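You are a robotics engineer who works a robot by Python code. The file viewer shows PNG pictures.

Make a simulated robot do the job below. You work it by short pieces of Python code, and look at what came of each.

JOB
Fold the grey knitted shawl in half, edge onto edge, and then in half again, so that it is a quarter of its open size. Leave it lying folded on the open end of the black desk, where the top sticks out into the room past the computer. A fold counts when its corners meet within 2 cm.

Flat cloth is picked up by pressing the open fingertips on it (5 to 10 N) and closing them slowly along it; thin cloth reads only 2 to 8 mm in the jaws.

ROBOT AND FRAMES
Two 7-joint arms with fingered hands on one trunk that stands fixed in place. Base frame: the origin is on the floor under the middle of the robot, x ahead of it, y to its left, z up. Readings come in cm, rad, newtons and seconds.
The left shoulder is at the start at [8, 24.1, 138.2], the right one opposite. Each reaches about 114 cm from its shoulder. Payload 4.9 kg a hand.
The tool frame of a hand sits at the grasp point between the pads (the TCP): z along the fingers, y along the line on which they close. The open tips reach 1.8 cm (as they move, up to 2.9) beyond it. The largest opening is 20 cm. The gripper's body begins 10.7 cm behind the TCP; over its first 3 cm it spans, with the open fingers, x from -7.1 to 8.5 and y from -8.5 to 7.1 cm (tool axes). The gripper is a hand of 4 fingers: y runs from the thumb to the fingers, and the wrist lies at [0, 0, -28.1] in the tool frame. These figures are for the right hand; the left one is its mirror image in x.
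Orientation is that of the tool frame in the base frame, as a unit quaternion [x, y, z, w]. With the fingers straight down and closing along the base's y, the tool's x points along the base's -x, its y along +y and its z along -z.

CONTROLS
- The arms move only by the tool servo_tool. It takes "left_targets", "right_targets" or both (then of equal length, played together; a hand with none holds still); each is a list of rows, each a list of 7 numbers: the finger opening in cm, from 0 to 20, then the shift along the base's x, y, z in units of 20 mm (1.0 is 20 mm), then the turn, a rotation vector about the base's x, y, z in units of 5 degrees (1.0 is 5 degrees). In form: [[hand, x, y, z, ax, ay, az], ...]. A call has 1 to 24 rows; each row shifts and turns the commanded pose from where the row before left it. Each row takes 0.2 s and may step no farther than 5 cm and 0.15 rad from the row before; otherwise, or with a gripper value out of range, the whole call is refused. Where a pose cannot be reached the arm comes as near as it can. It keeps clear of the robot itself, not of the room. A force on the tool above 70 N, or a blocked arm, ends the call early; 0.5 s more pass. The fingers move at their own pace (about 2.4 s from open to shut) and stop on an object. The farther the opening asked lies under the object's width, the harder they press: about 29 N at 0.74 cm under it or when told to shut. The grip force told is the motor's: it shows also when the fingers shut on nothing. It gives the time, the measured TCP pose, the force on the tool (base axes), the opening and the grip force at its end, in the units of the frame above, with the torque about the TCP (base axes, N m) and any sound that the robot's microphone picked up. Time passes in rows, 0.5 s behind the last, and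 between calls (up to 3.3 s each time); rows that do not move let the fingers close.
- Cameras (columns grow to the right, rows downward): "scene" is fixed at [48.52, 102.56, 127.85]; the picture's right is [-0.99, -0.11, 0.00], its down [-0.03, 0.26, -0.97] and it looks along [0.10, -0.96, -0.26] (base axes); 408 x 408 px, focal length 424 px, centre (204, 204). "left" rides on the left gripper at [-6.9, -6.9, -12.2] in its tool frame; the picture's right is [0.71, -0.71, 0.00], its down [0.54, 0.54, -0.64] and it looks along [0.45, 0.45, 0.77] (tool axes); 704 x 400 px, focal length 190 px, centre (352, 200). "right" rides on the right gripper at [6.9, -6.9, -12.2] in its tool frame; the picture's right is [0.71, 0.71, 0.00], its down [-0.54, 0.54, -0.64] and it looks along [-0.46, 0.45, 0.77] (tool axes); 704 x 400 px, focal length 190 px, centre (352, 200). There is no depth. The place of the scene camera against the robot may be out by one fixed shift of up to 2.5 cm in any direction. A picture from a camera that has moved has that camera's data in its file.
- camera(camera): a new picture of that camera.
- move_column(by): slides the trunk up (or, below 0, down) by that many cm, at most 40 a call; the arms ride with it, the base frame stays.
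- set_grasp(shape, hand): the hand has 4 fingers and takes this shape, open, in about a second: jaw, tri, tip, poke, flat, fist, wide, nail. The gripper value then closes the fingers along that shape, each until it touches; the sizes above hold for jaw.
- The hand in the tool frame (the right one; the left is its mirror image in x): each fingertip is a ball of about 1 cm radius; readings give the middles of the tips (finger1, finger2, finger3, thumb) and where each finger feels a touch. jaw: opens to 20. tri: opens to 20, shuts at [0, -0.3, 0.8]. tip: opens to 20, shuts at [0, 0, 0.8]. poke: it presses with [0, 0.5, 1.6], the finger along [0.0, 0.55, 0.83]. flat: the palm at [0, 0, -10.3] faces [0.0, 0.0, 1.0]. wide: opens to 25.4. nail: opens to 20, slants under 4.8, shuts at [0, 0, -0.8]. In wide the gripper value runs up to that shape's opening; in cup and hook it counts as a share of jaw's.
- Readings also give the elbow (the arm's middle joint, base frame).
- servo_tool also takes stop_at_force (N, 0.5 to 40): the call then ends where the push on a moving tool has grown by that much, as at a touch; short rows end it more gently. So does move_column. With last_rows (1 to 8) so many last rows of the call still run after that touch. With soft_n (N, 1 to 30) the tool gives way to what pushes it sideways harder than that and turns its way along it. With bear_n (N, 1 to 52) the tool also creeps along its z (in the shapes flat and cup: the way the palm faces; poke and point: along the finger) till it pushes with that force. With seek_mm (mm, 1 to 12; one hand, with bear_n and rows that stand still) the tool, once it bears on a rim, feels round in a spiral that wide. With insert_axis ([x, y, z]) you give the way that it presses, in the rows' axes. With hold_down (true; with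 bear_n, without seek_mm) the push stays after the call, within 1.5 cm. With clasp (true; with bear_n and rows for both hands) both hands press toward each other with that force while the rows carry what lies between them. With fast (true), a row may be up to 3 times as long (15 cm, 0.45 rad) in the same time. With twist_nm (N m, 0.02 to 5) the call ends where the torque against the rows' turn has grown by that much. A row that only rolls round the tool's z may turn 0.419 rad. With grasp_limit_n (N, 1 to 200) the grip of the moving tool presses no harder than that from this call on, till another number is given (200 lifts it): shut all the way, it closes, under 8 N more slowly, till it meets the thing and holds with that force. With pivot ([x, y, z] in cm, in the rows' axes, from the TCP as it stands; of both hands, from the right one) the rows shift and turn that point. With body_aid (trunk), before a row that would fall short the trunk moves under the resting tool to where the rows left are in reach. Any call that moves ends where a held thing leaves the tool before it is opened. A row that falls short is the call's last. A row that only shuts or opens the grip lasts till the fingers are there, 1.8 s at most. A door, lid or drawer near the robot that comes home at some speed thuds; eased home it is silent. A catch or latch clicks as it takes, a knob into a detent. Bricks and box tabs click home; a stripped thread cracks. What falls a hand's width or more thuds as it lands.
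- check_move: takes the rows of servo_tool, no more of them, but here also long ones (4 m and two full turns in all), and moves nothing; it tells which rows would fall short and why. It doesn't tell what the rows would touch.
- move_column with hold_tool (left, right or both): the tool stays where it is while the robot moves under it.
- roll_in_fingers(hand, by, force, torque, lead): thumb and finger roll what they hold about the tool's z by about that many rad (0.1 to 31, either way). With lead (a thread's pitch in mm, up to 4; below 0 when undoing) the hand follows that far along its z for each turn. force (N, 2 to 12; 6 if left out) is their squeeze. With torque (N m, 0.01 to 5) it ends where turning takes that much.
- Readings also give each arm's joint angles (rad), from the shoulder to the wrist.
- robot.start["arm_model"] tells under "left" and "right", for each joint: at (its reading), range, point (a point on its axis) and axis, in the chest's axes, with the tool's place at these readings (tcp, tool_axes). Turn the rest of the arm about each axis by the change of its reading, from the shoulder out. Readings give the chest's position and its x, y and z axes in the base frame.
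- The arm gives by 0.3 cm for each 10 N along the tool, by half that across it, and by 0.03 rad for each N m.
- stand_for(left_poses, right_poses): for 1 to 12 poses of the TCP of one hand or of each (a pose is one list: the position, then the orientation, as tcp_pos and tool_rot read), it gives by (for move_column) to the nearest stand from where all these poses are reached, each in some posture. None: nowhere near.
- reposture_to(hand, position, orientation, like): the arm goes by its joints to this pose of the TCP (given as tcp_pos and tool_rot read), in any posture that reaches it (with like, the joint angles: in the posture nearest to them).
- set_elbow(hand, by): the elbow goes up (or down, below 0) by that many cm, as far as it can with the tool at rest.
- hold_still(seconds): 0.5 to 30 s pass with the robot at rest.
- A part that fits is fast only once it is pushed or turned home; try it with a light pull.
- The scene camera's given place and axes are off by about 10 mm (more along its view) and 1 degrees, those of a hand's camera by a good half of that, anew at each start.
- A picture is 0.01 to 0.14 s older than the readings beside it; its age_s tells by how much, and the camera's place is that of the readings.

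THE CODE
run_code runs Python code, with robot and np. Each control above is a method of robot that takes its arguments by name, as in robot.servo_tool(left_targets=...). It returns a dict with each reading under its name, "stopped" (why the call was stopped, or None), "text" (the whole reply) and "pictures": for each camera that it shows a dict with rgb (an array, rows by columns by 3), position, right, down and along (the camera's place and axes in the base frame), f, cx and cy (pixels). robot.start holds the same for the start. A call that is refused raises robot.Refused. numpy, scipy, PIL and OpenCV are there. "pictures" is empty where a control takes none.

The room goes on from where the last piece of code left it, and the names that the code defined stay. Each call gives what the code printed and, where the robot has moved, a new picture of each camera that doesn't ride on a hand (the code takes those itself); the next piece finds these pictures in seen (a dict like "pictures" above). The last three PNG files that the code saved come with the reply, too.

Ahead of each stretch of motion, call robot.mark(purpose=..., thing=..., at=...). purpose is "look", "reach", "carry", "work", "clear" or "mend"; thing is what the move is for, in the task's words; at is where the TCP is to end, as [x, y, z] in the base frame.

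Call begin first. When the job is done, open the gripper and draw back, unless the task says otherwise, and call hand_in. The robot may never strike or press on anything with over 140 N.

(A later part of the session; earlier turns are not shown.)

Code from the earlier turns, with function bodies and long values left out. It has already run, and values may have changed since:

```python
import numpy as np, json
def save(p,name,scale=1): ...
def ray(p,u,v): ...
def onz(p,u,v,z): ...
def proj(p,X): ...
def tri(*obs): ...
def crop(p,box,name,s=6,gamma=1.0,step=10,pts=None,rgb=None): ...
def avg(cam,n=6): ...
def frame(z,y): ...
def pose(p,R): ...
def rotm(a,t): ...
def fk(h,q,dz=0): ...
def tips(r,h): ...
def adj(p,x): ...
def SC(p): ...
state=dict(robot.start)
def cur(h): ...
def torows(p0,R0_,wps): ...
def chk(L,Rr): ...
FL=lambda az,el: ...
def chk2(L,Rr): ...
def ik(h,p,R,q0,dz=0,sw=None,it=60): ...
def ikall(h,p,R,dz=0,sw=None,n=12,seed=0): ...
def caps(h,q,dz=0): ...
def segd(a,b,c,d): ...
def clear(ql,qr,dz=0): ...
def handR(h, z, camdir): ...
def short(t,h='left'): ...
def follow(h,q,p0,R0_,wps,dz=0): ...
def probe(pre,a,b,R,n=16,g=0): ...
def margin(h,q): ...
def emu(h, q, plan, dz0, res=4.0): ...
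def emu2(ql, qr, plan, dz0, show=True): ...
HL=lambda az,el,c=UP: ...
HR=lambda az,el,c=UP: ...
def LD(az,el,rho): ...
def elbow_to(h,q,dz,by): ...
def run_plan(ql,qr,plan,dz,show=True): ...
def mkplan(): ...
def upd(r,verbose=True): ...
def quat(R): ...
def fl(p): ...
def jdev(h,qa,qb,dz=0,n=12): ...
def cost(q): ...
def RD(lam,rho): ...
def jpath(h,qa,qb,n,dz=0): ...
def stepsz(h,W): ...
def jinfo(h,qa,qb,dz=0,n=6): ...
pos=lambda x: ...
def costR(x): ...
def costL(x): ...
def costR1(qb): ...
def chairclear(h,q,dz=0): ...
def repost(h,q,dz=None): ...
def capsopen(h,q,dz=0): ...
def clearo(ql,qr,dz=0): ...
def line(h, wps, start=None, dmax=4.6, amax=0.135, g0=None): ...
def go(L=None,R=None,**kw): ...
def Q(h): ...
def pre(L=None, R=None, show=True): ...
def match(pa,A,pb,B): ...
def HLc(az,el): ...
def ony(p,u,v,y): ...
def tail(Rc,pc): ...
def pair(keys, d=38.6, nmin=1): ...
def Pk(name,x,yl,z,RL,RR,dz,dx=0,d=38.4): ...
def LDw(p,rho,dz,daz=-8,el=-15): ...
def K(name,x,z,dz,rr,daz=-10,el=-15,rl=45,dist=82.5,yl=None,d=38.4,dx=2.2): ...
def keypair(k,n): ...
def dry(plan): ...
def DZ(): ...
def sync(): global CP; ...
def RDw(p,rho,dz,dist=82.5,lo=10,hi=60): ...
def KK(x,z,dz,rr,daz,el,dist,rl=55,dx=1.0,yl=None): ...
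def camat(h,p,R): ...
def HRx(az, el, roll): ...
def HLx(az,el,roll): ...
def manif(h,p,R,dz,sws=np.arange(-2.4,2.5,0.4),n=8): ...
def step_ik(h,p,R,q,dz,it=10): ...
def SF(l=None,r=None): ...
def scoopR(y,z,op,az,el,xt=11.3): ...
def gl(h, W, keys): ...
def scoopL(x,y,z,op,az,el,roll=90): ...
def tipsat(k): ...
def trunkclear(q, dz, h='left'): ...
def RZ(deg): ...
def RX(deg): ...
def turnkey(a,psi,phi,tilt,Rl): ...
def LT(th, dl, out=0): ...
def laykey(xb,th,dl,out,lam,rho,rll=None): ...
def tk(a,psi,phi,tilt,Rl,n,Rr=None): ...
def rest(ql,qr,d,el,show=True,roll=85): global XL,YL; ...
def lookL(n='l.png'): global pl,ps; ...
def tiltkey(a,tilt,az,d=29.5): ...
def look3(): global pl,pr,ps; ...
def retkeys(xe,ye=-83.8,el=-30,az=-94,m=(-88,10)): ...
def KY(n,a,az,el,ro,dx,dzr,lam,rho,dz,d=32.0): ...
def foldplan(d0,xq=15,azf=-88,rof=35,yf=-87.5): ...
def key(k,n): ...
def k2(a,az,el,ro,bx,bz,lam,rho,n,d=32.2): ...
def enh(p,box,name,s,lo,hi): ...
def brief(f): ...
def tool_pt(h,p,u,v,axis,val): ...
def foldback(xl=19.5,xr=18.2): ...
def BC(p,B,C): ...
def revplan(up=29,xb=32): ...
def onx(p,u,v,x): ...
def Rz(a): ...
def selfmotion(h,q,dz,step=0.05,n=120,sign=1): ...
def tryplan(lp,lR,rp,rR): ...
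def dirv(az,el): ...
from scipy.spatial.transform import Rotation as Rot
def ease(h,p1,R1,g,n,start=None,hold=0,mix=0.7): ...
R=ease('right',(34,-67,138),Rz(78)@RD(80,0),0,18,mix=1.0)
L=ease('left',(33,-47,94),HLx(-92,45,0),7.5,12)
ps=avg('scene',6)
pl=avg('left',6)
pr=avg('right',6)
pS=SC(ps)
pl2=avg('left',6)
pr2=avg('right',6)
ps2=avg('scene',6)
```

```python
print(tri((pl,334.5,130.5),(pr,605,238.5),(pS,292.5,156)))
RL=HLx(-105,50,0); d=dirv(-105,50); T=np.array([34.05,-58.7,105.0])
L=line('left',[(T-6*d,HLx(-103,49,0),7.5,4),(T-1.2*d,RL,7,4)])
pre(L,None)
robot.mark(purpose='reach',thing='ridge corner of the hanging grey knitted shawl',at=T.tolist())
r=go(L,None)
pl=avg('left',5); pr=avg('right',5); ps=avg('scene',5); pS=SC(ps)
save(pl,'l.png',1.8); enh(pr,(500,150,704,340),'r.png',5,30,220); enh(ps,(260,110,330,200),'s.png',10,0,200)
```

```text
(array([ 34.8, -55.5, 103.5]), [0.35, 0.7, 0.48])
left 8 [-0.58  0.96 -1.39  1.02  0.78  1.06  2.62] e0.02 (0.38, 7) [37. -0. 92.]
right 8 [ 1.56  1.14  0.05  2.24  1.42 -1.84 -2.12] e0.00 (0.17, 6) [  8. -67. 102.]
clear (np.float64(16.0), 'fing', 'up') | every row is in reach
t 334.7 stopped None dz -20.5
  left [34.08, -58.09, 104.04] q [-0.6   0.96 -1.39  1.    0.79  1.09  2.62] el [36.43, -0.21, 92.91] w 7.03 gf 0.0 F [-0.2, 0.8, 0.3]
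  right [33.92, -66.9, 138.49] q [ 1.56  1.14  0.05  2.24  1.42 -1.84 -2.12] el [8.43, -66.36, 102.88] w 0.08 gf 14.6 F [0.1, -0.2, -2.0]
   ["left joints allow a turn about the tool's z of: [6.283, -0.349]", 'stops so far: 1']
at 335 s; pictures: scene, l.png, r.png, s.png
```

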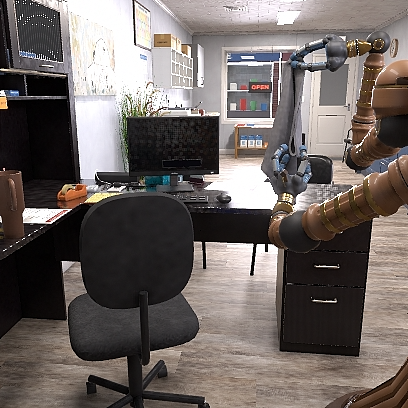

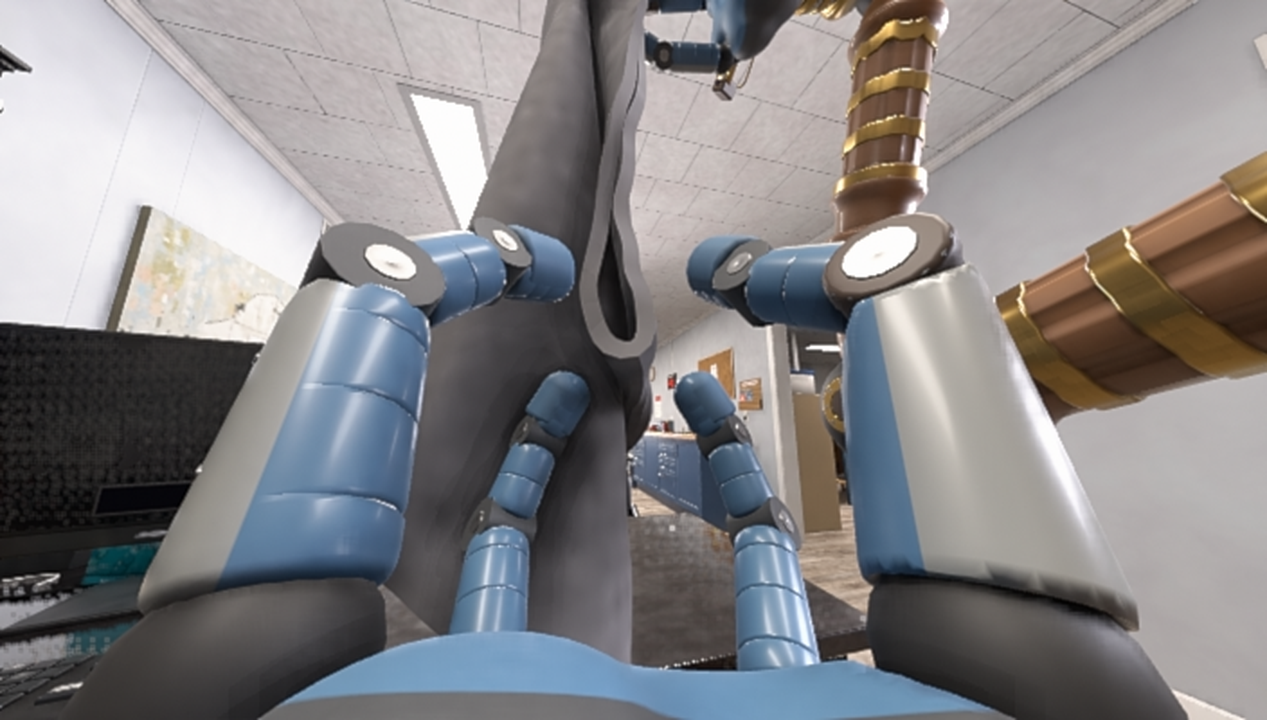

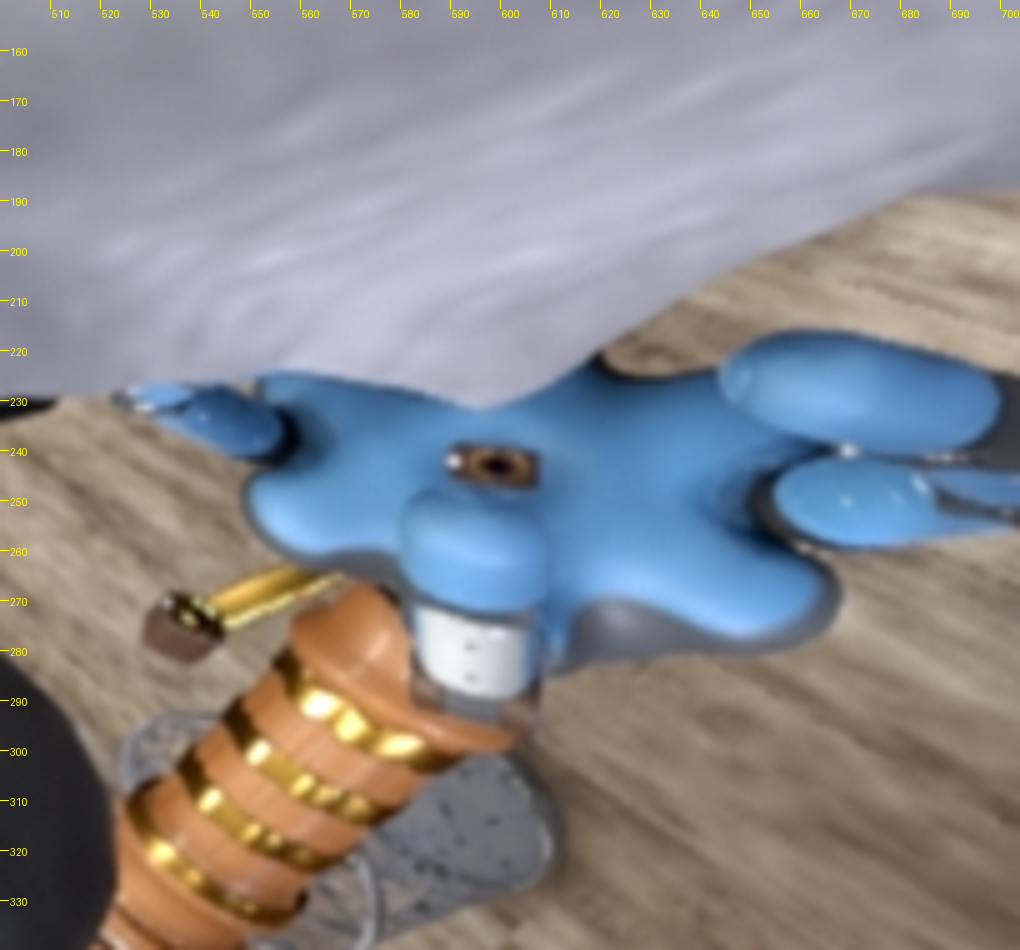

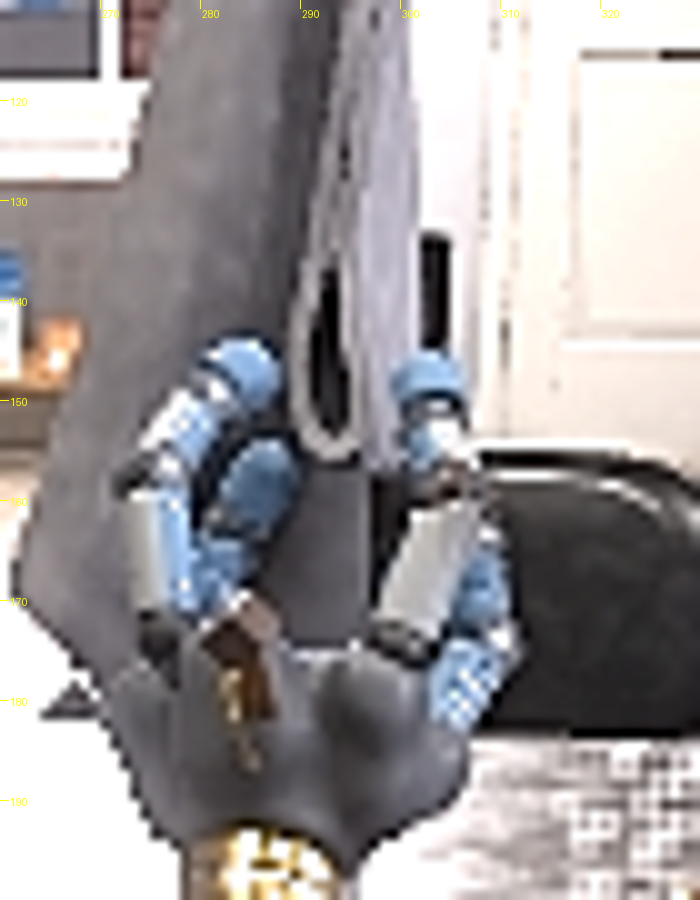

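```python
pl=avg('left',6); pr=avg('right',6); ps=avg('scene',6); pS=SC(ps)
enh(pl,(270,60,430,260),'l.png',6,0,200)
for nm,t in zip(('f1','f2','f3','th'),tips(state,'left')): print(nm,np.round(t,1),proj(pr,t),proj(pl,t),proj(pS,t))
T0,R0=cur('left')
for obs in ([(pl,346,199),(pr,608,235)],[(pl,346,199),(pS,293,156.3)],[(pl,346,199),(pr,608,235),(pS,293,156.3)]):
    X,e=tri(*obs); print(X,e,'in (lat,up,fwd):',np.round([ (X-T0)@np.cross(dirv(-105,140),dirv(-105,50)), (X-T0)@dirv(-105,140),(X-T0)@dirv(-105,50)],2))
```

```text
f1 [ 37.7 -57.1 106.7] [560.44 217.49] [311.48 153.84] [285.45 147.46]
f2 [ 36.4 -61.8 102.7] [614.73 189.04] [321.32 214.93] [287.9  156.57]
f3 [ 30.2 -60.  102.6] [682.71 226.82] [387.85 215.7 ] [304.68 157.59]
th [ 31.5 -55.4 106.6] [611.5  255.69] [397.73 155.25] [302.97 148.36]
[ 34.8 -56.  103.1] [0.57, 0.57] in (lat,up,fwd): [ 0.15  1.09 -2.14]
[ 34.9 -57.4 103.5] [0.1, 0.1] in (lat,up,fwd): [ 0.61  0.33 -0.98]
[ 34.8 -56.2 103.4] [0.51, 0.68, 0.27] in (lat,up,fwd): [ 0.21  1.13 -1.78]
at 336 s; pictures: l.png
```

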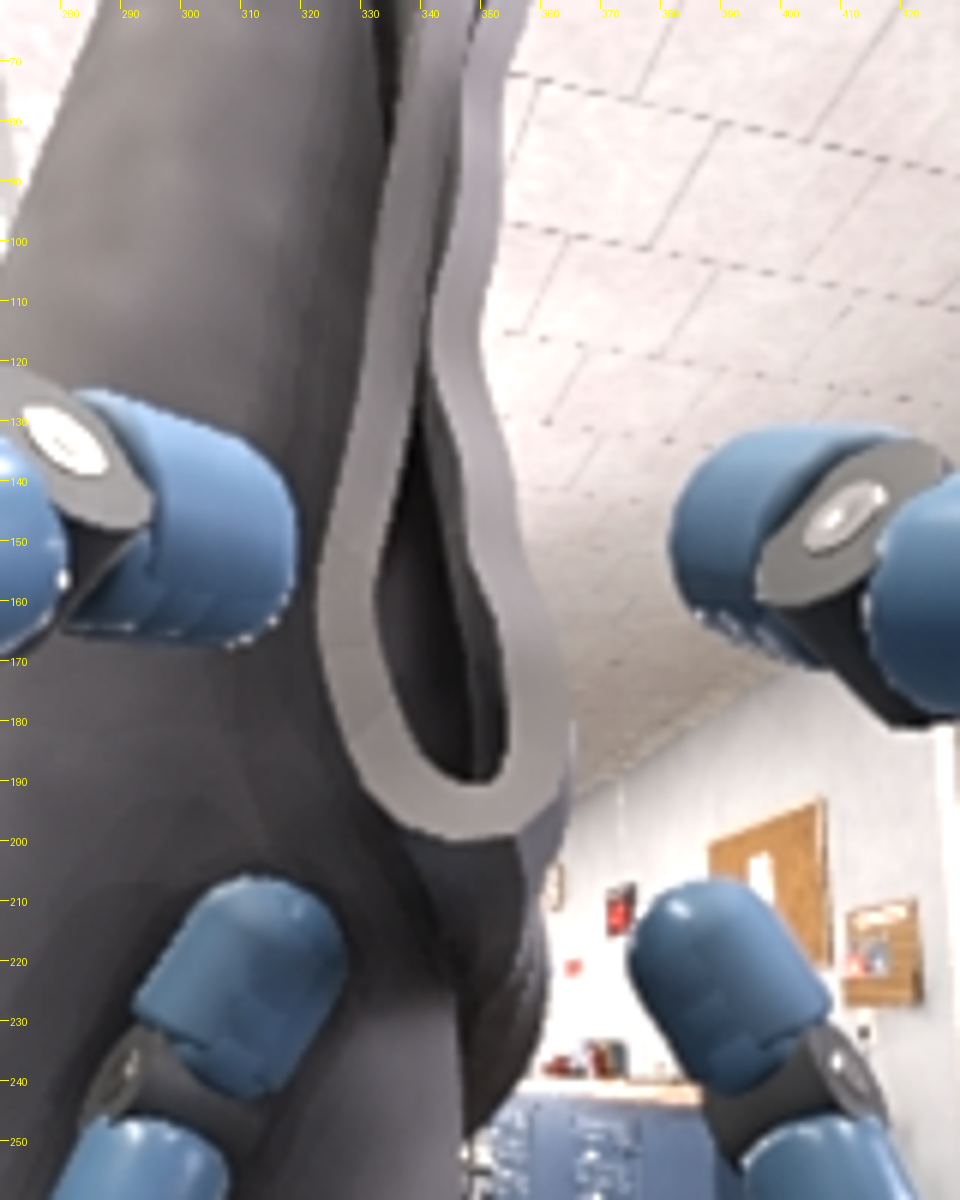

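```python
T=np.array([34.3,-58.95,104.75])
L=line('left',[(T,RL,5.6,2),(T,RL,5.6,1),(T,RL,0,1),(T,RL,0,1)])
robot.mark(purpose='reach',thing='ridge corner of the hanging grey knitted shawl',at=T.tolist())
r=go(L,None,grasp_limit_n=15)
print(state['left_fingertips'])
pl=avg('left',5); pr=avg('right',5); ps=avg('scene',5); pS=SC(ps)
save(pl,'l0.png',1.5); enh(pl,(270,60,430,260),'l.png',6,0,200); enh(pr,(440,120,704,320),'r.png',4,30,220)
```

```text
t 339.0 stopped None dz -20.5
  left [34.64, -59.12, 104.78] q [-0.62  0.98 -1.38  0.97  0.8   1.08  2.63] el [36.18, -1.09, 93.3] w 0.29 gf 0.1 F [-1.1, -0.1, 0.0]
  right [33.9, -66.93, 138.48] q [ 1.56  1.14  0.05  2.24  1.42 -1.84 -2.12] el [8.43, -66.36, 102.88] w 0.08 gf 14.9 F [-0.9, -0.5, -2.3]
   ["left joints allow a turn about the tool's z of: [6.109, -0.349]", 'stops so far: 1']
[[-1.63, 0.09, 0.96], [-0.21, 1.49, 1.02], [1.56, -0.13, 1.0], [0.01, -1.39, 0.9]]
at 339 s; pictures: scene, l0.png, l.png, r.png
```

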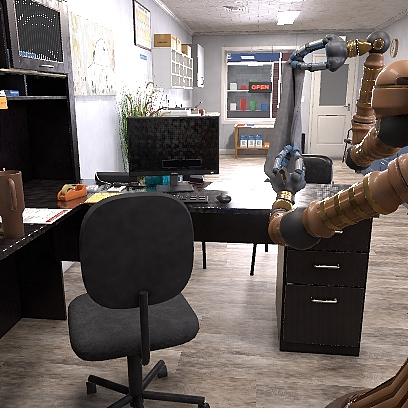

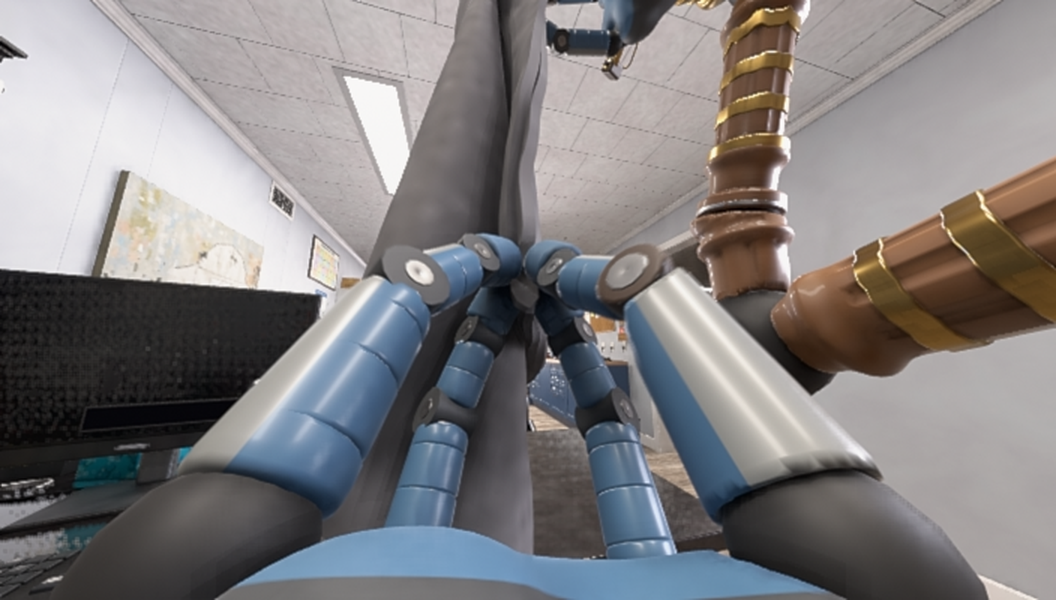

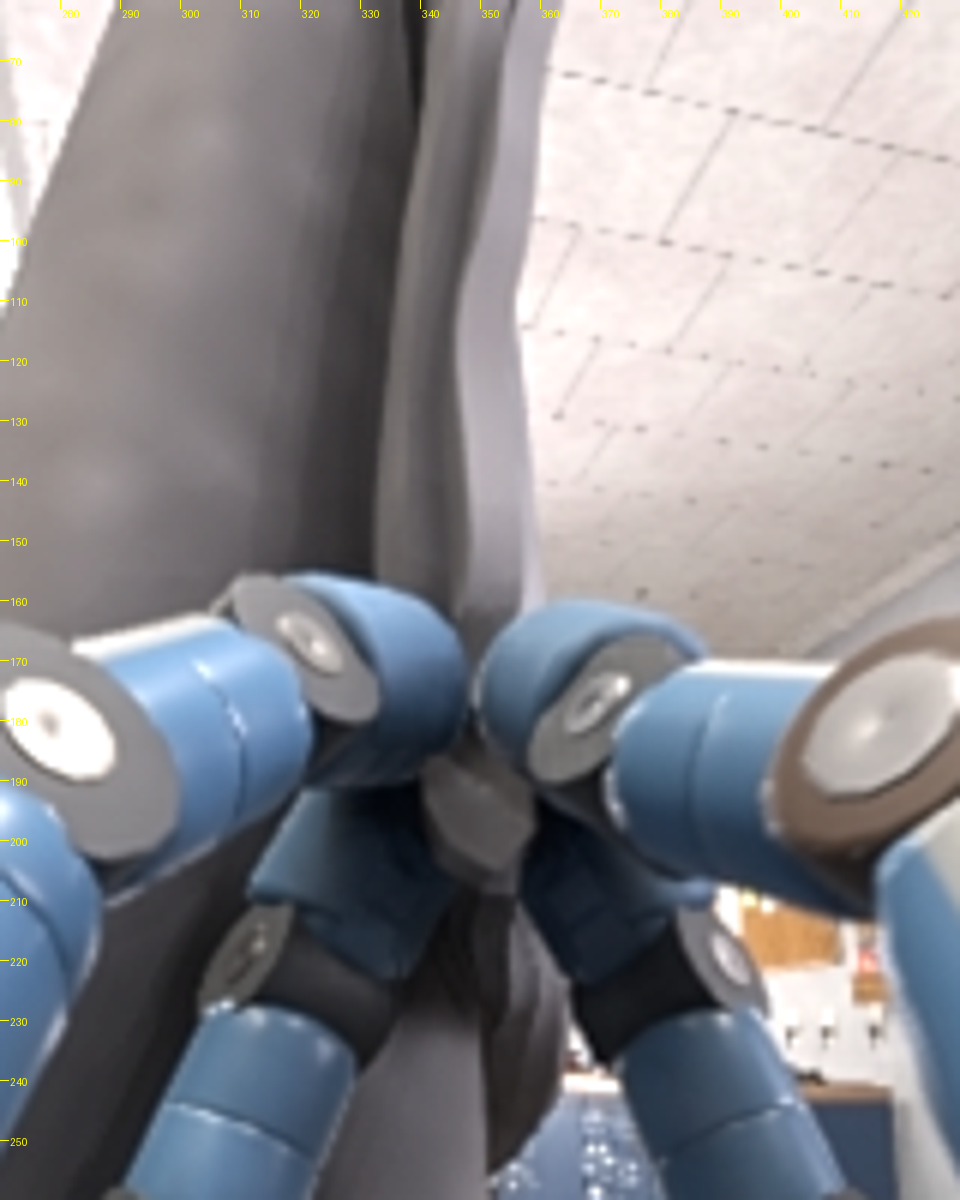

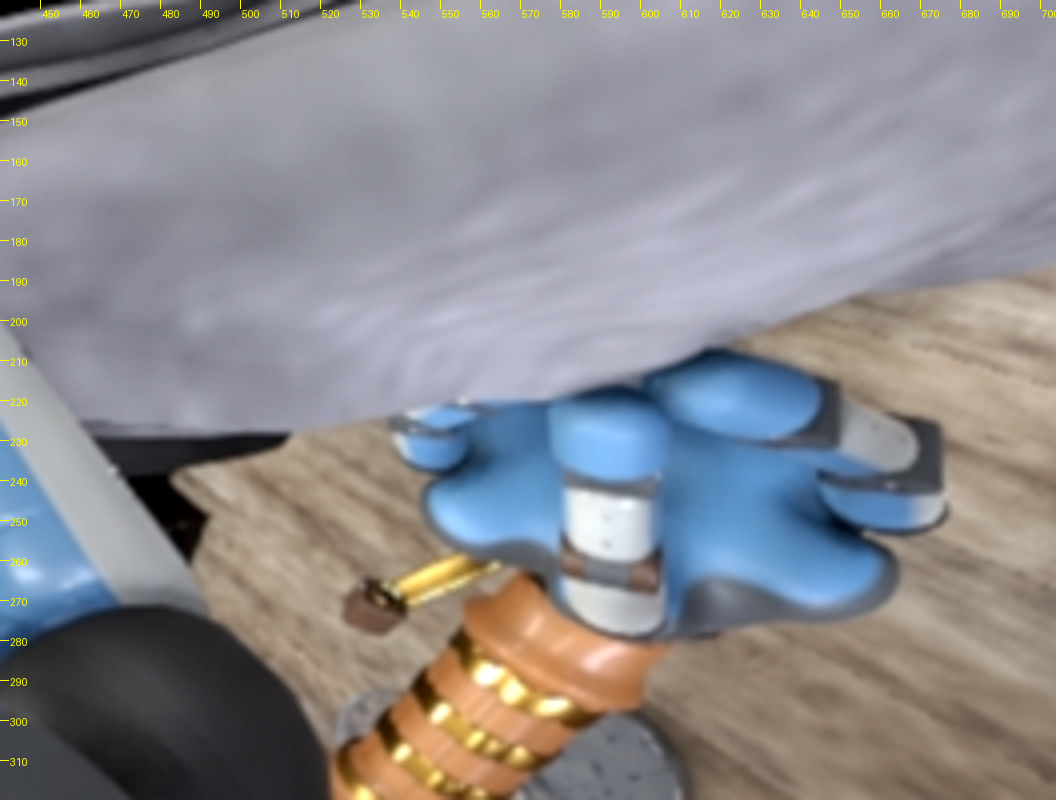

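```python
r=robot.hold_still(seconds=0.6); upd(r)
print(r['text'])
pl=avg('left',6); pr=avg('right',6); ps=avg('scene',6); pS=SC(ps)
enh(pl,(310,130,390,240),'l.png',10,0,160); enh(pr,(540,180,680,260),'r.png',8,30,220); enh(ps,(270,120,320,180),'s.png',14,0,200)
```

```text
t 341.2 stopped None dz -20.5
  left [34.64, -59.12, 104.78] q [-0.62  0.98 -1.38  0.97  0.8   1.08  2.63] el [36.18, -1.09, 93.3] w 0.0 gf 15.2 F [-1.0, 0.7, -0.2]
  right [33.9, -66.93, 138.48] q [ 1.56  1.14  0.05  2.24  1.42 -1.84 -2.12] el [8.43, -66.36, 102.88] w 0.08 gf 15.2 F [0.8, -0.3, -2.4]
   ['stops so far: 1']
t: 341.2
left_tcp_pos: [34.64, -59.12, 104.78]
left_tool_rot: [-0.171, -0.298, 0.907, -0.242]
left_ft_force: [-1.0, 0.7, -0.2]
left_mean force: [-0.01, 0.11, 0.11]
left_wrist_torque: [0.02, 0.01, -0.01]
left_gripper_width: 0.0
left_finger_force: 15.2
left_shape: jaw
left_fingertips: [[-1.44, 0.32, 0.98], [-0.34, 1.22, 0.96], [1.21, -0.26, 1.01], [0.05, -0.95, 0.91]]
left_joint angles: [-0.62, 0.981, -1.375, 0.969, 0.799, 1.079, 2.63]
left_elbow: [36.18, -1.09, 93.3]
right_tcp_pos: [33.9, -66.93, 138.48]
right_tool_rot: [-0.219, 0.737, -0.304, 0.562]
right_ft_force: [0.8, -0.3, -2.4]
right_mean force: [0.23, -0.19, -2.03]
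right_wrist_torque: [0.02, 0.02, -0.04]
right_gripper_width: 0.08
right_finger_force: 15.2
right_shape: jaw
right_fingertips: [[1.11, -0.27, 0.65], [-0.19, 1.45, 1.06], [-1.65, 0.34, 1.17], [0.06, -1.08, 0.93]]
right_joint angles: [1.557, 1.145, 0.047, 2.241, 1.424, -1.836, -2.121]
right_elbow: [8.43, -66.36, 102.88]
trunk travel left (down, up): [-19.3, 64.7]
chest position: [0.23, -0.42, 117.58]
chest axes: [[1.0, 0.0, -0.0023], [0.0, 1.0, 0.0044], [0.0023, -0.0044, 1.0]]
stops so far: 1
at 341 s; pictures: scene, l.png, r.png, s.png
```

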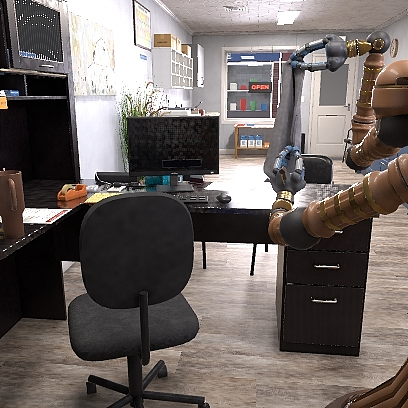

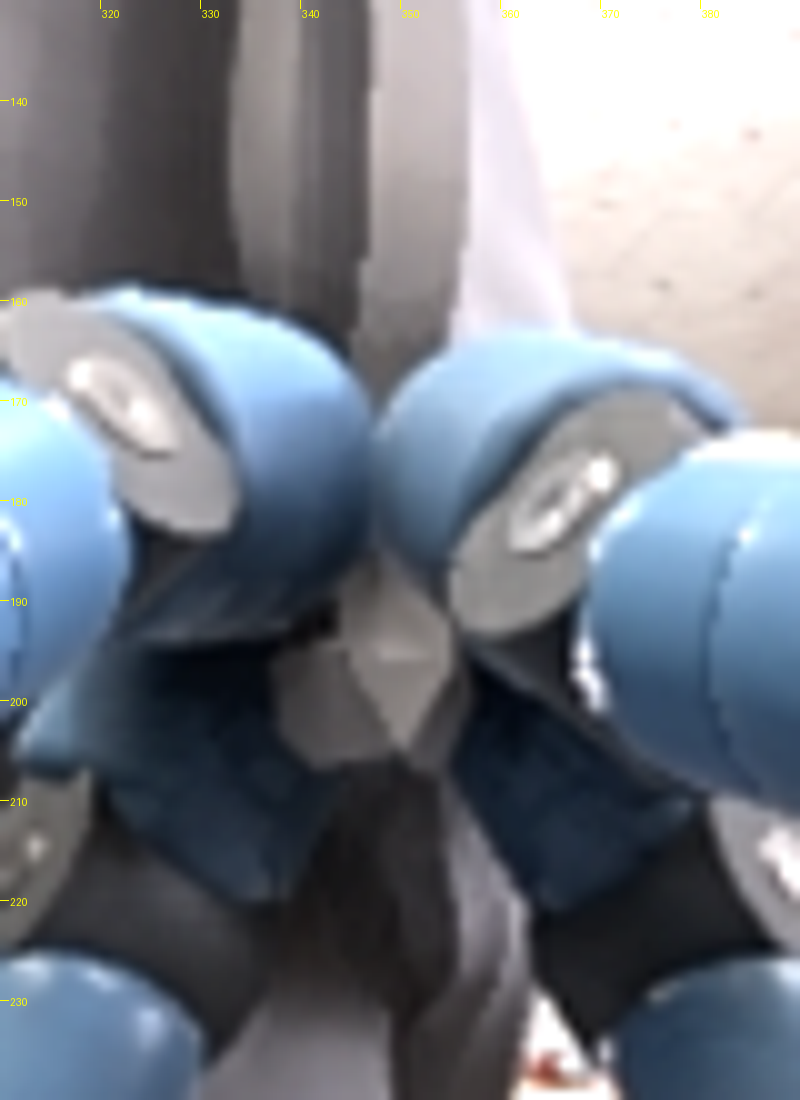

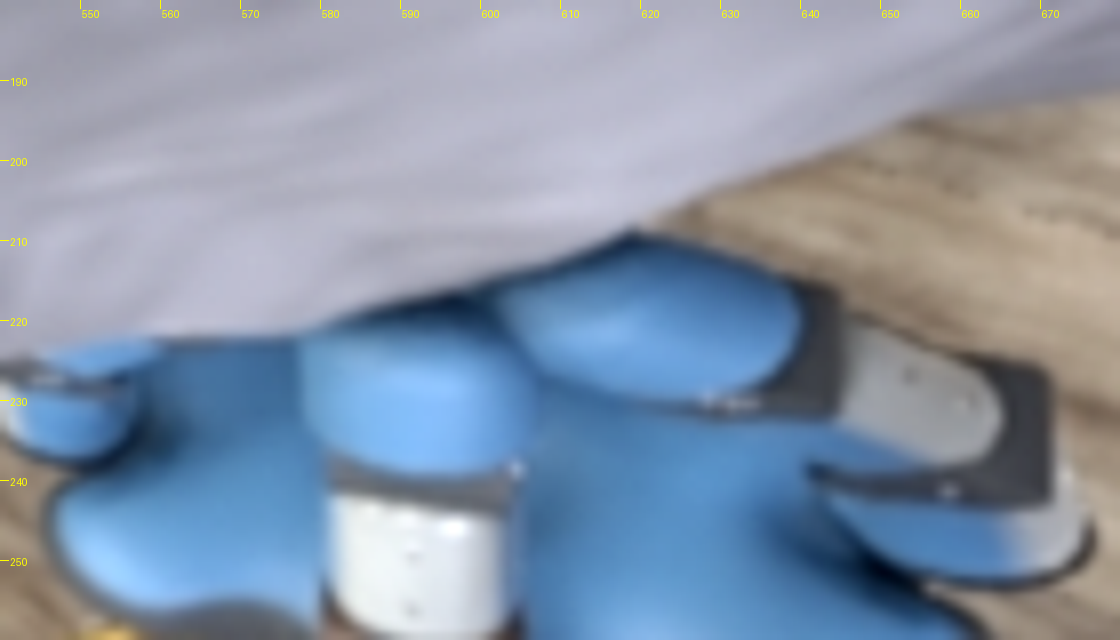

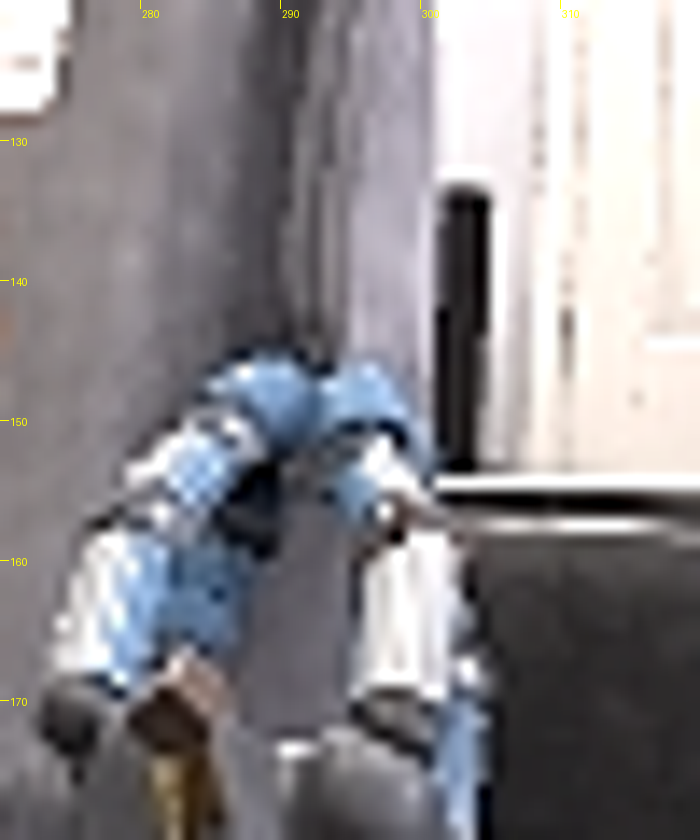

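```python
from scipy.interpolate import PchipInterpolator
from scipy.spatial.transform import Slerp
def pinch(p,R): return np.array(p)+0.9*R[:,2]
def pair2(keys,g=0):
    # keys: (left pos, left R, dir to right pinch, right R, pinch dist, n)
    a,Ra=cur('left'); b,Rb=cur('right'); u0=pinch(b,Rb)-pinch(a,Ra); d0=np.linalg.norm(u0)
    t=np.r_[0,np.cumsum([k[5] for k in keys])]
    Pp=PchipInterpolator(t,[a]+[np.array(k[0],float) for k in keys])
    U=PchipInterpolator(t,[u0/d0]+[np.array(k[2])/np.linalg.norm(k[2]) for k in keys])
    D=PchipInterpolator(t,[d0]+[k[4] for k in keys])
    SL=Slerp(t,Rot.from_matrix([Ra]+[k[1] for k in keys])); SR=Slerp(t,Rot.from_matrix([Rb]+[k[3] for k in keys]))
    L=[];Rr=[]
    for i in range(1,t[-1]+1):
        u=U(i); u/=np.linalg.norm(u); rl=SL(i).as_matrix(); rr=SR(i).as_matrix(); p=Pp(i)
        L.append((p,rl,g)); Rr.append((pinch(p,rl)+D(i)*u-0.9*rr[:,2],rr,g))
    return L,Rr
def steps(h,X):
    P=[cur(h)]+[x[:2] for x in X]
    return max(np.linalg.norm(b[0]-a[0]) for a,b in zip(P,P[1:])).round(2), max(Rot.from_matrix(b[1]@a[1].T).magnitude() for a,b in zip(P,P[1:])).round(3)
print('pinch dist',np.linalg.norm(pinch(*cur('right'))-pinch(*cur('left'))))
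for xe,az in ((28,-88),(22,-94),(18,-98)):
    keys=[((34,-61,108),HLx(-102,43,0),dirv(-97,68),Rz(66)@RD(77,0),33.2,3),
          ((32,-67,114),HLx(-98,27,0),dirv(-95,46),Rz(40)@RD(69,0),32.8,5),
          ((0.5*(32+xe),-76,121),HLx(-95,4,0),dirv(-92,21),Rz(12)@RD(53,0),32.8,6),
          ((xe,-83.5,123),HLx(az,-12,0),dirv(-90,-1),RD(36,0),33.0,7)]
    L,R=pair2(keys); print(xe,steps('left',L),steps('right',R),R[-1][0].round(1))
    pre(L,R)
```

```text
pinch dist 33.67900558520589
Traceback (most recent call last):
  File "code221", line 26, in <module>
    L,R=pair2(keys); print(xe,steps('left',L),steps('right',R),R[-1][0].round(1))
                              ~~~~~^^^^^^^^^^
  File "code221", line 19, in steps
    return max(np.linalg.norm(b[0]-a[0]) for a,b in zip(P,P[1:])).round(2), max(Rot.from_matrix(b[1]@a[1].T).magnitude() for a,b in zip(P,P[1:])).round(3)
                                                                            ^^^^^^^^^^^^^^^^^^^^^^^^^^^^^^^^^^^^^^^^^^^^^^^^^^^^^^^^^^^^^^^^^^^^^^^^^^^
AttributeError: 'float' object has no attribute 'round'
at 341 s; pictures: none, as the robot has not moved
```

```python
def steps(h,X):
    P=[cur(h)]+[x[:2] for x in X]
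    return round(float(max(np.linalg.norm(b[0]-a[0]) for a,b in zip(P,P[1:]))),2), round(float(max(Rot.from_matrix(b[1]@a[1].T).magnitude() for a,b in zip(P,P[1:]))),3)
for xe,az in ((28,-88),(22,-94),(18,-98)):
    keys=[((34,-61,108),HLx(-102,43,0),dirv(-97,68),Rz(66)@RD(77,0),33.2,3),
          ((32,-67,114),HLx(-98,27,0),dirv(-95,46),Rz(40)@RD(69,0),32.8,5),
          ((0.5*(32+xe),-76,121),HLx(-95,4,0),dirv(-92,21),Rz(12)@RD(53,0),32.8,7),
          ((xe,-83.5,123),HLx(az,-12,0),dirv(-90,-1),RD(36,0),33.0,8)]
    L,R=pair2(keys); print(xe,steps('left',L),steps('right',R),R[-1][0].round(1))
    pre(L,R)
```

```text
28 (1.85, 0.058) (3.58, 0.095) [  28.  -116.8  123. ]
left 23 [-1.13  1.4  -0.59  0.78  0.59 -0.69  2.42] e0.02 (0.4, 7) [ 25. -18. 113.]
right 23 [ 1.48  1.62 -0.49  0.72  0.36 -1.66 -1.97] e0.00 (0.13, 6) [ 14. -69. 123.]
clear (np.float64(-1.6), 'palm', 'fo') | left hand would fall short: row 23 (row 23: the arm would meet the other arm; short by 0.7 cm and 0.035 rad; another posture of the arm reaches the last pose; with body_aid the robot looks for a place from which the rows are in reach)
22 (1.95, 0.058) (3.57, 0.095) [  21.9 -116.8  123. ]
left 23 [-1.17  1.37 -0.53  0.83  0.64 -0.72  2.32] e0.05 (0.4, 7) [ 23. -18. 112.]
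right 23 [ 1.58  1.58 -0.47  0.82  0.38 -1.71 -2.02] e0.00 (0.13, 6) [ 10. -69. 121.]
clear (np.float64(-2.0), 'palm', 'fo') | every row is in reach
18 (2.08, 0.058) (3.57, 0.095) [  17.9 -116.8  123. ]
left 23 [-1.21  1.36 -0.51  0.84  0.69 -0.73  2.26] e0.04 (0.4, 7) [ 22. -19. 111.]
right 23 [ 1.63  1.56 -0.45  0.87  0.4  -1.72 -2.05] e0.00 (0.13, 6) [  7. -69. 120.]
clear (np.float64(-2.4), 'palm', 'fo') | every row is in reach
at 341 s; pictures: scene
```

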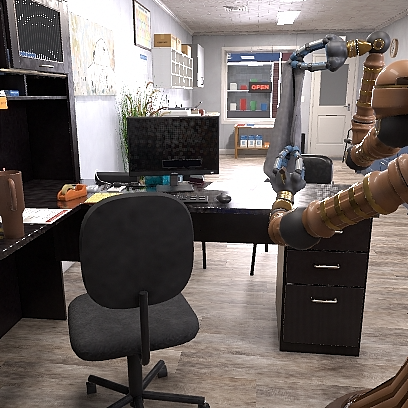

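```python
ql0=Q('left'); qr0=Q('right'); dz0=DZ()
def emu_keys(ql,qr,dz,keys,dzs=None):
    a,Ra=fk('left',ql,dz)[:2]; b,Rb=fk('right',qr,dz)[:2]
    PL=[];PR=[]
    for i,(p,rl,u,rr,D,n) in enumerate(keys):
        d_=dz if dzs is None else dzs[i]
        PL.append((np.array(p,float),rl,d_,n)); PR.append((pinch(p,rl)+D*np.array(u)-0.9*rr[:,2],rr,d_,n))
    A=emu('left',ql,PL,dz); B=emu('right',qr,PR,dz)
    out=[]
    for sa,sb in zip(A,B):
        c=min((clear(x[0],y[0],x[2]) for x,y in zip(sa,sb)),key=lambda c:c[0])
        out.append((max(x[1] for x in sa),max(y[1] for y in sb),c,sa[-1][0],sb[-1][0],sa[-1][2]))
    return out,PR
def show(out,PR):
    for (ea,eb,c,qa,qb,d_),pr_ in zip(out,PR):
        print('  eL%.1f eR%.1f'%(ea,eb),float(c[0]),c[1:],'L',margin('left',qa),fk('left',qa,d_)[2][3].round(0),'R',pr_[0].round(0),margin('right',qb),fk('right',qb,d_)[2][3].round(0),'dz',round(d_))
for up in (12,16):
  for lp,u,rr in (((38,-74,126),dirv(-100,20),RD(50,-10)),((36,-78,124),dirv(-100,10),RD(42,-10)),((38,-70,124),dirv(-100,30),Rz(10)@RD(55,-5))):
    dz=dz0+up
    keys=[((36,-63,110+up*0.9),HLx(-98,35,0),dirv(-98,58),Rz(52)@RD(73,-3),33,4),(lp,HLx(-85,5,0),u,rr,32.8,8)]
    out,PR=emu_keys(ql0,qr0,dz,keys); print('up',up,lp); show(out,PR)
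    qa,qb=out[-1][3],out[-1][4]
    S=selfmotion('right',qb,dz,sign=-1)
    print('   sm',len(S),[(s[1].round(0).tolist(),s[2],float(clear(qa,s[0],dz)[0])) for s in S[::max(1,len(S)//5)]+S[-1:]])
```

```text
up 12 (38, -74, 126)
  eL0.0 eR0.0 16.4 ('palm', 'up') L (0.56, 7) [ 40.   1. 106.] R [ 33. -81. 150.] (0.14, 6) [  6. -68. 117.] dz -9
  eL0.1 eR0.0 9.7 ('palm', 'fo') L (0.85, 1) [ 27. -10. 106.] R [  33. -105.  138.] (0.06, 6) [ 12. -69. 125.] dz -9
   sm 24 [([11.0, -69.0, 125.0], (0.06, 6), 10.2), ([9.0, -70.0, 127.0], (0.09, 6), 12.1), ([6.0, -70.0, 130.0], (0.12, 6), 13.9), ([4.0, -69.0, 132.0], (0.14, 1), 15.1), ([3.0, -69.0, 135.0], (0.1, 1), 15.1), ([1.0, -68.0, 138.0], (0.06, 1), 15.1), ([1.0, -67.0, 141.0], (0.03, 1), 15.1)]
up 12 (36, -78, 124)
  eL0.0 eR0.0 16.4 ('palm', 'up') L (0.56, 7) [ 40.   1. 106.] R [ 33. -81. 150.] (0.14, 6) [  6. -68. 117.] dz -9
  eL0.0 eR0.0 7.6 ('palm', 'fo') L (0.76, 1) [ 25. -12. 107.] R [  31. -110.  130.] (0.15, 6) [ 12. -69. 124.] dz -9
   sm 44 [([11.0, -69.0, 124.0], (0.15, 6), 8.1), ([7.0, -70.0, 128.0], (0.21, 1), 11.7), ([4.0, -69.0, 133.0], (0.13, 1), 13.3), ([2.0, -68.0, 139.0], (0.07, 1), 13.3), ([2.0, -66.0, 144.0], (0.05, 1), 13.3), ([3.0, -64.0, 150.0], (0.07, 1), 13.3), ([4.0, -63.0, 152.0], (0.03, 2), 13.3)]
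up 12 (38, -70, 124)
  eL0.0 eR0.0 16.4 ('palm', 'up') L (0.56, 7) [ 40.   1. 106.] R [ 33. -81. 150.] (0.14, 6) [  6. -68. 117.] dz -9
  eL0.0 eR0.0 13.7 ('palm', 'fo') L (0.83, 7) [ 27.  -7. 102.] R [ 33. -98. 141.] (0.03, 6) [  9. -69. 122.] dz -9
   sm 13 [([8.0, -69.0, 123.0], (0.04, 6), 14.2), ([6.0, -69.0, 124.0], (0.06, 6), 15.3), ([5.0, -69.0, 125.0], (0.08, 6), 16.3), ([3.0, -69.0, 126.0], (0.1, 6), 16.4), ([2.0, -69.0, 127.0], (0.1, 1), 16.4), ([1.0, -69.0, 129.0], (0.06, 1), 16.4), ([-1.0, -69.0, 130.0], (0.03, 1), 16.4), ([-1.0, -69.0, 130.0], (0.03, 1), 16.4)]
up 16 (38, -74, 126)
  eL0.0 eR0.0 16.4 ('palm', 'up') L (0.56, 7) [ 40.   1. 110.] R [ 33. -81. 153.] (0.14, 6) [  6. -68. 121.] dz -5
  eL0.0 eR0.0 9.9 ('palm', 'fo') L (0.86, 1) [ 27.  -9. 108.] R [  33. -105.  138.] (0.07, 6) [ 11. -69. 125.] dz -5
   sm 23 [([11.0, -69.0, 126.0], (0.07, 6), 10.4), ([8.0, -69.0, 128.0], (0.1, 6), 12.4), ([6.0, -69.0, 130.0], (0.13, 6), 14.2), ([4.0, -69.0, 133.0], (0.13, 1), 15.9), ([2.0, -69.0, 136.0], (0.09, 1), 16.5), ([1.0, -69.0, 139.0], (0.05, 1), 16.5), ([0.0, -68.0, 141.0], (0.03, 1), 16.5)]
up 16 (36, -78, 124)
  eL0.0 eR0.0 16.4 ('palm', 'up') L (0.56, 7) [ 40.   1. 110.] R [ 33. -81. 153.] (0.14, 6) [  6. -68. 121.] dz -5
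  eL0.0 eR0.0 7.8 ('palm', 'fo') L (0.77, 1) [ 25. -11. 110.] R [  31. -110.  130.] (0.17, 6) [ 12. -69. 125.] dz -5
   sm 33 [([11.0, -69.0, 125.0], (0.17, 6), 8.3), ([8.0, -69.0, 128.0], (0.21, 6), 11.2), ([5.0, -69.0, 131.0], (0.15, 1), 13.8), ([3.0, -69.0, 135.0], (0.1, 1), 14.8), ([1.0, -69.0, 140.0], (0.06, 1), 14.8), ([1.0, -67.0, 144.0], (0.04, 1), 14.8), ([1.0, -67.0, 146.0], (0.03, 1), 14.8)]
up 16 (38, -70, 124)
  eL0.0 eR0.0 16.4 ('palm', 'up') L (0.56, 7) [ 40.   1. 110.] R [ 33. -81. 153.] (0.14, 6) [  6. -68. 121.] dz -5
  eL0.0 eR0.0 13.3 ('palm', 'fo') L (0.88, 7) [ 27.  -5. 104.] R [ 33. -98. 141.] (0.04, 6) [  9. -68. 122.] dz -5
   sm 13 [([8.0, -68.0, 123.0], (0.05, 6), 13.9), ([7.0, -69.0, 124.0], (0.07, 6), 15.0), ([5.0, -69.0, 125.0], (0.08, 6), 16.0), ([4.0, -69.0, 126.0], (0.1, 6), 17.1), ([2.0, -69.0, 127.0], (0.1, 1), 17.9), ([1.0, -69.0, 129.0], (0.07, 1), 17.9), ([-1.0, -69.0, 130.0], (0.03, 1), 17.9), ([-1.0, -69.0, 130.0], (0.03, 1), 17.9)]
at 341 s; pictures: none, as the robot has not moved
```

```python
dz=dz0+11
keys=[((36,-64,119),HLx(-98,35,0),dirv(-98,56),Rz(50)@RD(72,-3),33,4),((37,-80,124),HLx(-84,-2,0),dirv(-99,6),RD(40,-10),32.8,8)]
out,PR=emu_keys(ql0,qr0,dz,keys); show(out,PR)
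qa,qb=out[-1][3],out[-1][4]
S=selfmotion('right',qb,dz,sign=-1)
print('   sm',len(S),[(s[1].round(0).tolist(),s[2],float(clear(qa,s[0],dz)[0])) for s in S[::max(1,len(S)//7)]+S[-1:]])
for zel in (140,144,148):
    qb2=min(S,key=lambda s:abs(s[1][2]-zel))[0]; print('elbow z',zel)
    keys=[((17,-84.3,122),HLx(-98,-10,0),dirv(-90,-1),RD(35,-5),33.5,8),
          ((17,-84.3,119),HLx(-98,-12,0),dirv(-90,-1),RD(35,-5),33.5,2),
          ((23,-84.3,115),HLx(-92,-14,0),dirv(-90,-1),RD(35,-5),33.5,3),
          ((31,-84.3,106),HLx(-80,-17,0),dirv(-90,-1),RD(35,-5),33.5,4),
          ((31,-84.3,106),HLx(-80,-17,0),dirv(-90,-1),RD(35,-5),33.5,4),
          ((39,-84.3,97),HLx(-77,-19,0),dirv(-90,-1),RD(35,-5),33.5,4),
          ((39,-84.3,97),HLx(-77,-19,0),dirv(-90,-1),RD(35,-5),33.5,4),
          ((32.5,-84.3,92.5),HLx(-79,-20,10),dirv(-90,-1),RD(35,0),33.5,4),
          ((25.5,-84.3,88.8),HLx(-84,-21,22),dirv(-90,-1),RD(34,7),33.5,4),
          ((18,-84.3,82),HLx(-89,-21,35),dirv(-90,-1),RD(32,16),33.5,4)]
    out,PR=emu_keys(qa,qb2,dz,keys,dzs=[dz]*4+[-25]*2+[-39]*4); show(out,PR)
```

```text
eL0.0 eR0.0 16.5 ('palm', 'up') L (0.54, 7) [ 39.   0. 106.] R [ 33. -82. 147.] (0.15, 6) [  6. -68. 115.] dz -10
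  eL0.0 eR0.0 5.5 ('palm', 'fo') L (0.76, 1) [ 25. -14. 111.] R [  32. -113.  128.] (0.22, 6) [ 14. -69. 125.] dz -10
   sm 47 [([14.0, -69.0, 125.0], (0.22, 6), 5.9), ([11.0, -69.0, 127.0], (0.26, 6), 8.3), ([9.0, -69.0, 130.0], (0.23, 1), 10.5), ([7.0, -69.0, 134.0], (0.19, 1), 11.4), ([6.0, -68.0, 137.0], (0.15, 1), 11.4), ([5.0, -67.0, 141.0], (0.14, 1), 11.4), ([6.0, -66.0, 145.0], (0.15, 1), 11.4), ([7.0, -65.0, 148.0], (0.09, 2), 11.4), ([8.0, -64.0, 150.0], (0.03, 2), 11.4)]
elbow z 140
  eL0.0 eR0.0 3.8 ('fo', 'sh') L (0.61, 1) [ 20. -17. 114.] R [  17. -118.  122.] (0.03, 1) [ -0. -69. 129.] dz -10
  eL0.0 eR0.0 4.1 ('fo', 'sh') L (0.61, 1) [ 19. -17. 113.] R [  17. -118.  119.] (0.03, 1) [ -0. -69. 127.] dz -10
  eL0.0 eR0.0 4.6 ('palm', 'fo') L (0.63, 1) [ 20. -17. 113.] R [  23. -118.  115.] (0.11, 1) [  3. -69. 125.] dz -10
  eL0.0 eR0.0 5.7 ('palm', 'fo') L (0.56, 7) [ 20. -17. 112.] R [  31. -118.  106.] (0.24, 1) [  9. -69. 121.] dz -10
  eL0.0 eR0.0 2.7 ('palm', 'fo') L (0.56, 7) [ 21. -18. 103.] R [  31. -118.  106.] (0.3, 1) [ 12. -69. 115.] dz -25
  eL0.0 eR0.0 3.4 ('palm', 'fo') L (0.36, 4) [ 22. -18. 105.] R [  39. -118.   97.] (0.45, 1) [ 18. -68. 112.] dz -25
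  eL0.0 eR0.4 -2.1 ('fo', 'up') L (0.34, 4) [ 22. -19.  99.] R [  39. -118.   97.] (0.08, 4) [ 26. -64. 110.] dz -39
  eL0.0 eR2.5 -2.6 ('fo', 'up') L (0.6, 4) [ 21. -19.  91.] R [  33. -118.   92.] (0.03, 4) [ 23. -65. 109.] dz -39
  eL0.1 eR4.5 -2.1 ('fo', 'up') L (0.62, 1) [ 20. -18.  88.] R [  25. -118.   89.] (0.03, 4) [ 18. -67. 108.] dz -39
  eL0.0 eR5.5 -0.3 ('fo', 'up') L (0.6, 1) [ 19. -17.  84.] R [  18. -118.   82.] (0.03, 4) [ 12. -69. 105.] dz -39
elbow z 144
  eL0.0 eR0.0 3.8 ('fo', 'sh') L (0.61, 1) [ 20. -17. 114.] R [  17. -118.  122.] (0.03, 1) [  1. -65. 147.] dz -10
  eL0.0 eR0.0 4.1 ('fo', 'sh') L (0.61, 1) [ 19. -17. 113.] R [  17. -118.  119.] (0.03, 1) [  1. -65. 146.] dz -10
  eL0.0 eR0.0 5.1 ('fo', 'sh') L (0.63, 1) [ 20. -17. 113.] R [  23. -118.  115.] (0.13, 1) [  4. -66. 144.] dz -10
  eL0.0 eR0.0 6.9 ('fo', 'sh') L (0.56, 7) [ 20. -17. 112.] R [  31. -118.  106.] (0.29, 1) [ 11. -68. 138.] dz -10
  eL0.0 eR0.0 3.2 ('fo', 'sh') L (0.56, 7) [ 21. -18. 103.] R [  31. -118.  106.] (0.18, 2) [ 12. -66. 128.] dz -25
  eL0.0 eR0.0 3.7 ('up', 'sh') L (0.36, 4) [ 22. -18. 105.] R [  39. -118.   97.] (0.33, 2) [ 19. -67. 122.] dz -25
  eL0.0 eR0.5 -2.5 ('wr', 'up') L (0.34, 4) [ 22. -19.  99.] R [  39. -118.   97.] (0.08, 4) [ 27. -64. 109.] dz -39
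  eL0.0 eR2.5 -4.0 ('fo', 'up') L (0.6, 4) [ 21. -19.  91.] R [  33. -118.   92.] (0.03, 4) [ 24. -66. 107.] dz -39
  eL0.1 eR4.5 -3.7 ('fo', 'up') L (0.62, 1) [ 20. -18.  88.] R [  25. -118.   89.] (0.03, 4) [ 19. -68. 105.] dz -39
  eL0.0 eR5.5 -2.2 ('fo', 'up') L (0.6, 1) [ 19. -17.  84.] R [  18. -118.   82.] (0.03, 4) [ 12. -69. 102.] dz -39
elbow z 148
  eL0.0 eR0.0 3.8 ('fo', 'sh') L (0.61, 1) [ 20. -17. 114.] R [  17. -118.  122.] (0.03, 1) [  1. -65. 147.] dz -10
  eL0.0 eR0.0 4.1 ('fo', 'sh') L (0.61, 1) [ 19. -17. 113.] R [  17. -118.  119.] (0.03, 1) [  1. -65. 146.] dz -10
  eL0.0 eR0.0 5.1 ('fo', 'sh') L (0.63, 1) [ 20. -17. 113.] R [  23. -118.  115.] (0.13, 1) [  4. -66. 144.] dz -10
  eL0.0 eR0.0 6.9 ('fo', 'sh') L (0.56, 7) [ 20. -17. 112.] R [  31. -118.  106.] (0.29, 1) [ 11. -68. 138.] dz -10
  eL0.0 eR0.0 3.2 ('fo', 'sh') L (0.56, 7) [ 21. -18. 103.] R [  31. -118.  106.] (0.18, 2) [ 12. -66. 128.] dz -25
  eL0.0 eR0.0 3.7 ('up', 'sh') L (0.36, 4) [ 22. -18. 105.] R [  39. -118.   97.] (0.33, 2) [ 19. -67. 122.] dz -25
  eL0.0 eR0.5 -2.5 ('fo', 'up') L (0.34, 4) [ 22. -19.  99.] R [  39. -118.   97.] (0.08, 4) [ 27. -64. 109.] dz -39
  eL0.0 eR2.5 -4.0 ('fo', 'up') L (0.6, 4) [ 21. -19.  91.] R [  33. -118.   92.] (0.03, 4) [ 24. -66. 107.] dz -39
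  eL0.1 eR4.5 -3.7 ('fo', 'up') L (0.62, 1) [ 20. -18.  88.] R [  25. -118.   89.] (0.03, 4) [ 19. -68. 105.] dz -39
  eL0.0 eR5.5 -2.2 ('fo', 'up') L (0.6, 1) [ 19. -17.  84.] R [  18. -118.   82.] (0.03, 4) [ 12. -69. 102.] dz -39
at 341 s; pictures: none, as the robot has not moved
```

```python
robot.mark(purpose='carry',thing='grey knitted shawl, spread between both hands',at=[37,-80,124])
r=robot.move_column(by=11); upd(r)
keys=[((35.3,-61.5,117.3),HLx(-101,43,0),dirv(-96,67),Rz(65)@RD(76,-1),33.3,3),
      ((36.3,-68,120.5),HLx(-95,25,0),dirv(-98,43),Rz(36)@RD(66,-5),32.8,6),
      ((37,-76,123),HLx(-88,7,0),dirv(-99,17),Rz(9)@RD(48,-9),32.8,7),
      ((37,-80,124),HLx(-84,-2,0),dirv(-99,6),RD(40,-10),32.8,6)]
L,R=pair2(keys); print(steps('left',L),steps('right',R),R[-1][0].round(1))
pre(L,R)
```

```text
t 343.1 stopped None dz -9.4
  left [34.67, -59.23, 115.75] q [-0.62  0.98 -1.37  0.97  0.8   1.08  2.63] el [36.11, -1.34, 104.3] w 0.0 gf 15.0 F [0.1, -0.7, 0.2]
  right [33.98, -67.14, 149.46] q [ 1.57  1.14  0.04  2.24  1.43 -1.83 -2.12] el [7.95, -66.68, 113.65] w 0.08 gf 15.0 F [0.0, -0.2, -1.4]
   ['stops so far: 1']
(1.31, 0.055) (3.15, 0.091) [  32.1 -112.5  128.1]
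left 22 [-1.06  1.1  -0.41  0.96  0.49 -0.46  2.28] e0.05 (0.39, 7) [ 27. -14. 111.]
right 22 [ 1.48  1.41 -0.59  1.08  0.21 -1.79 -1.91] e0.05 (0.15, 6) [ 14. -69. 125.]
clear (np.float64(5.4), 'palm', 'fo') | every row is in reach
at 343 s; pictures: scene
```

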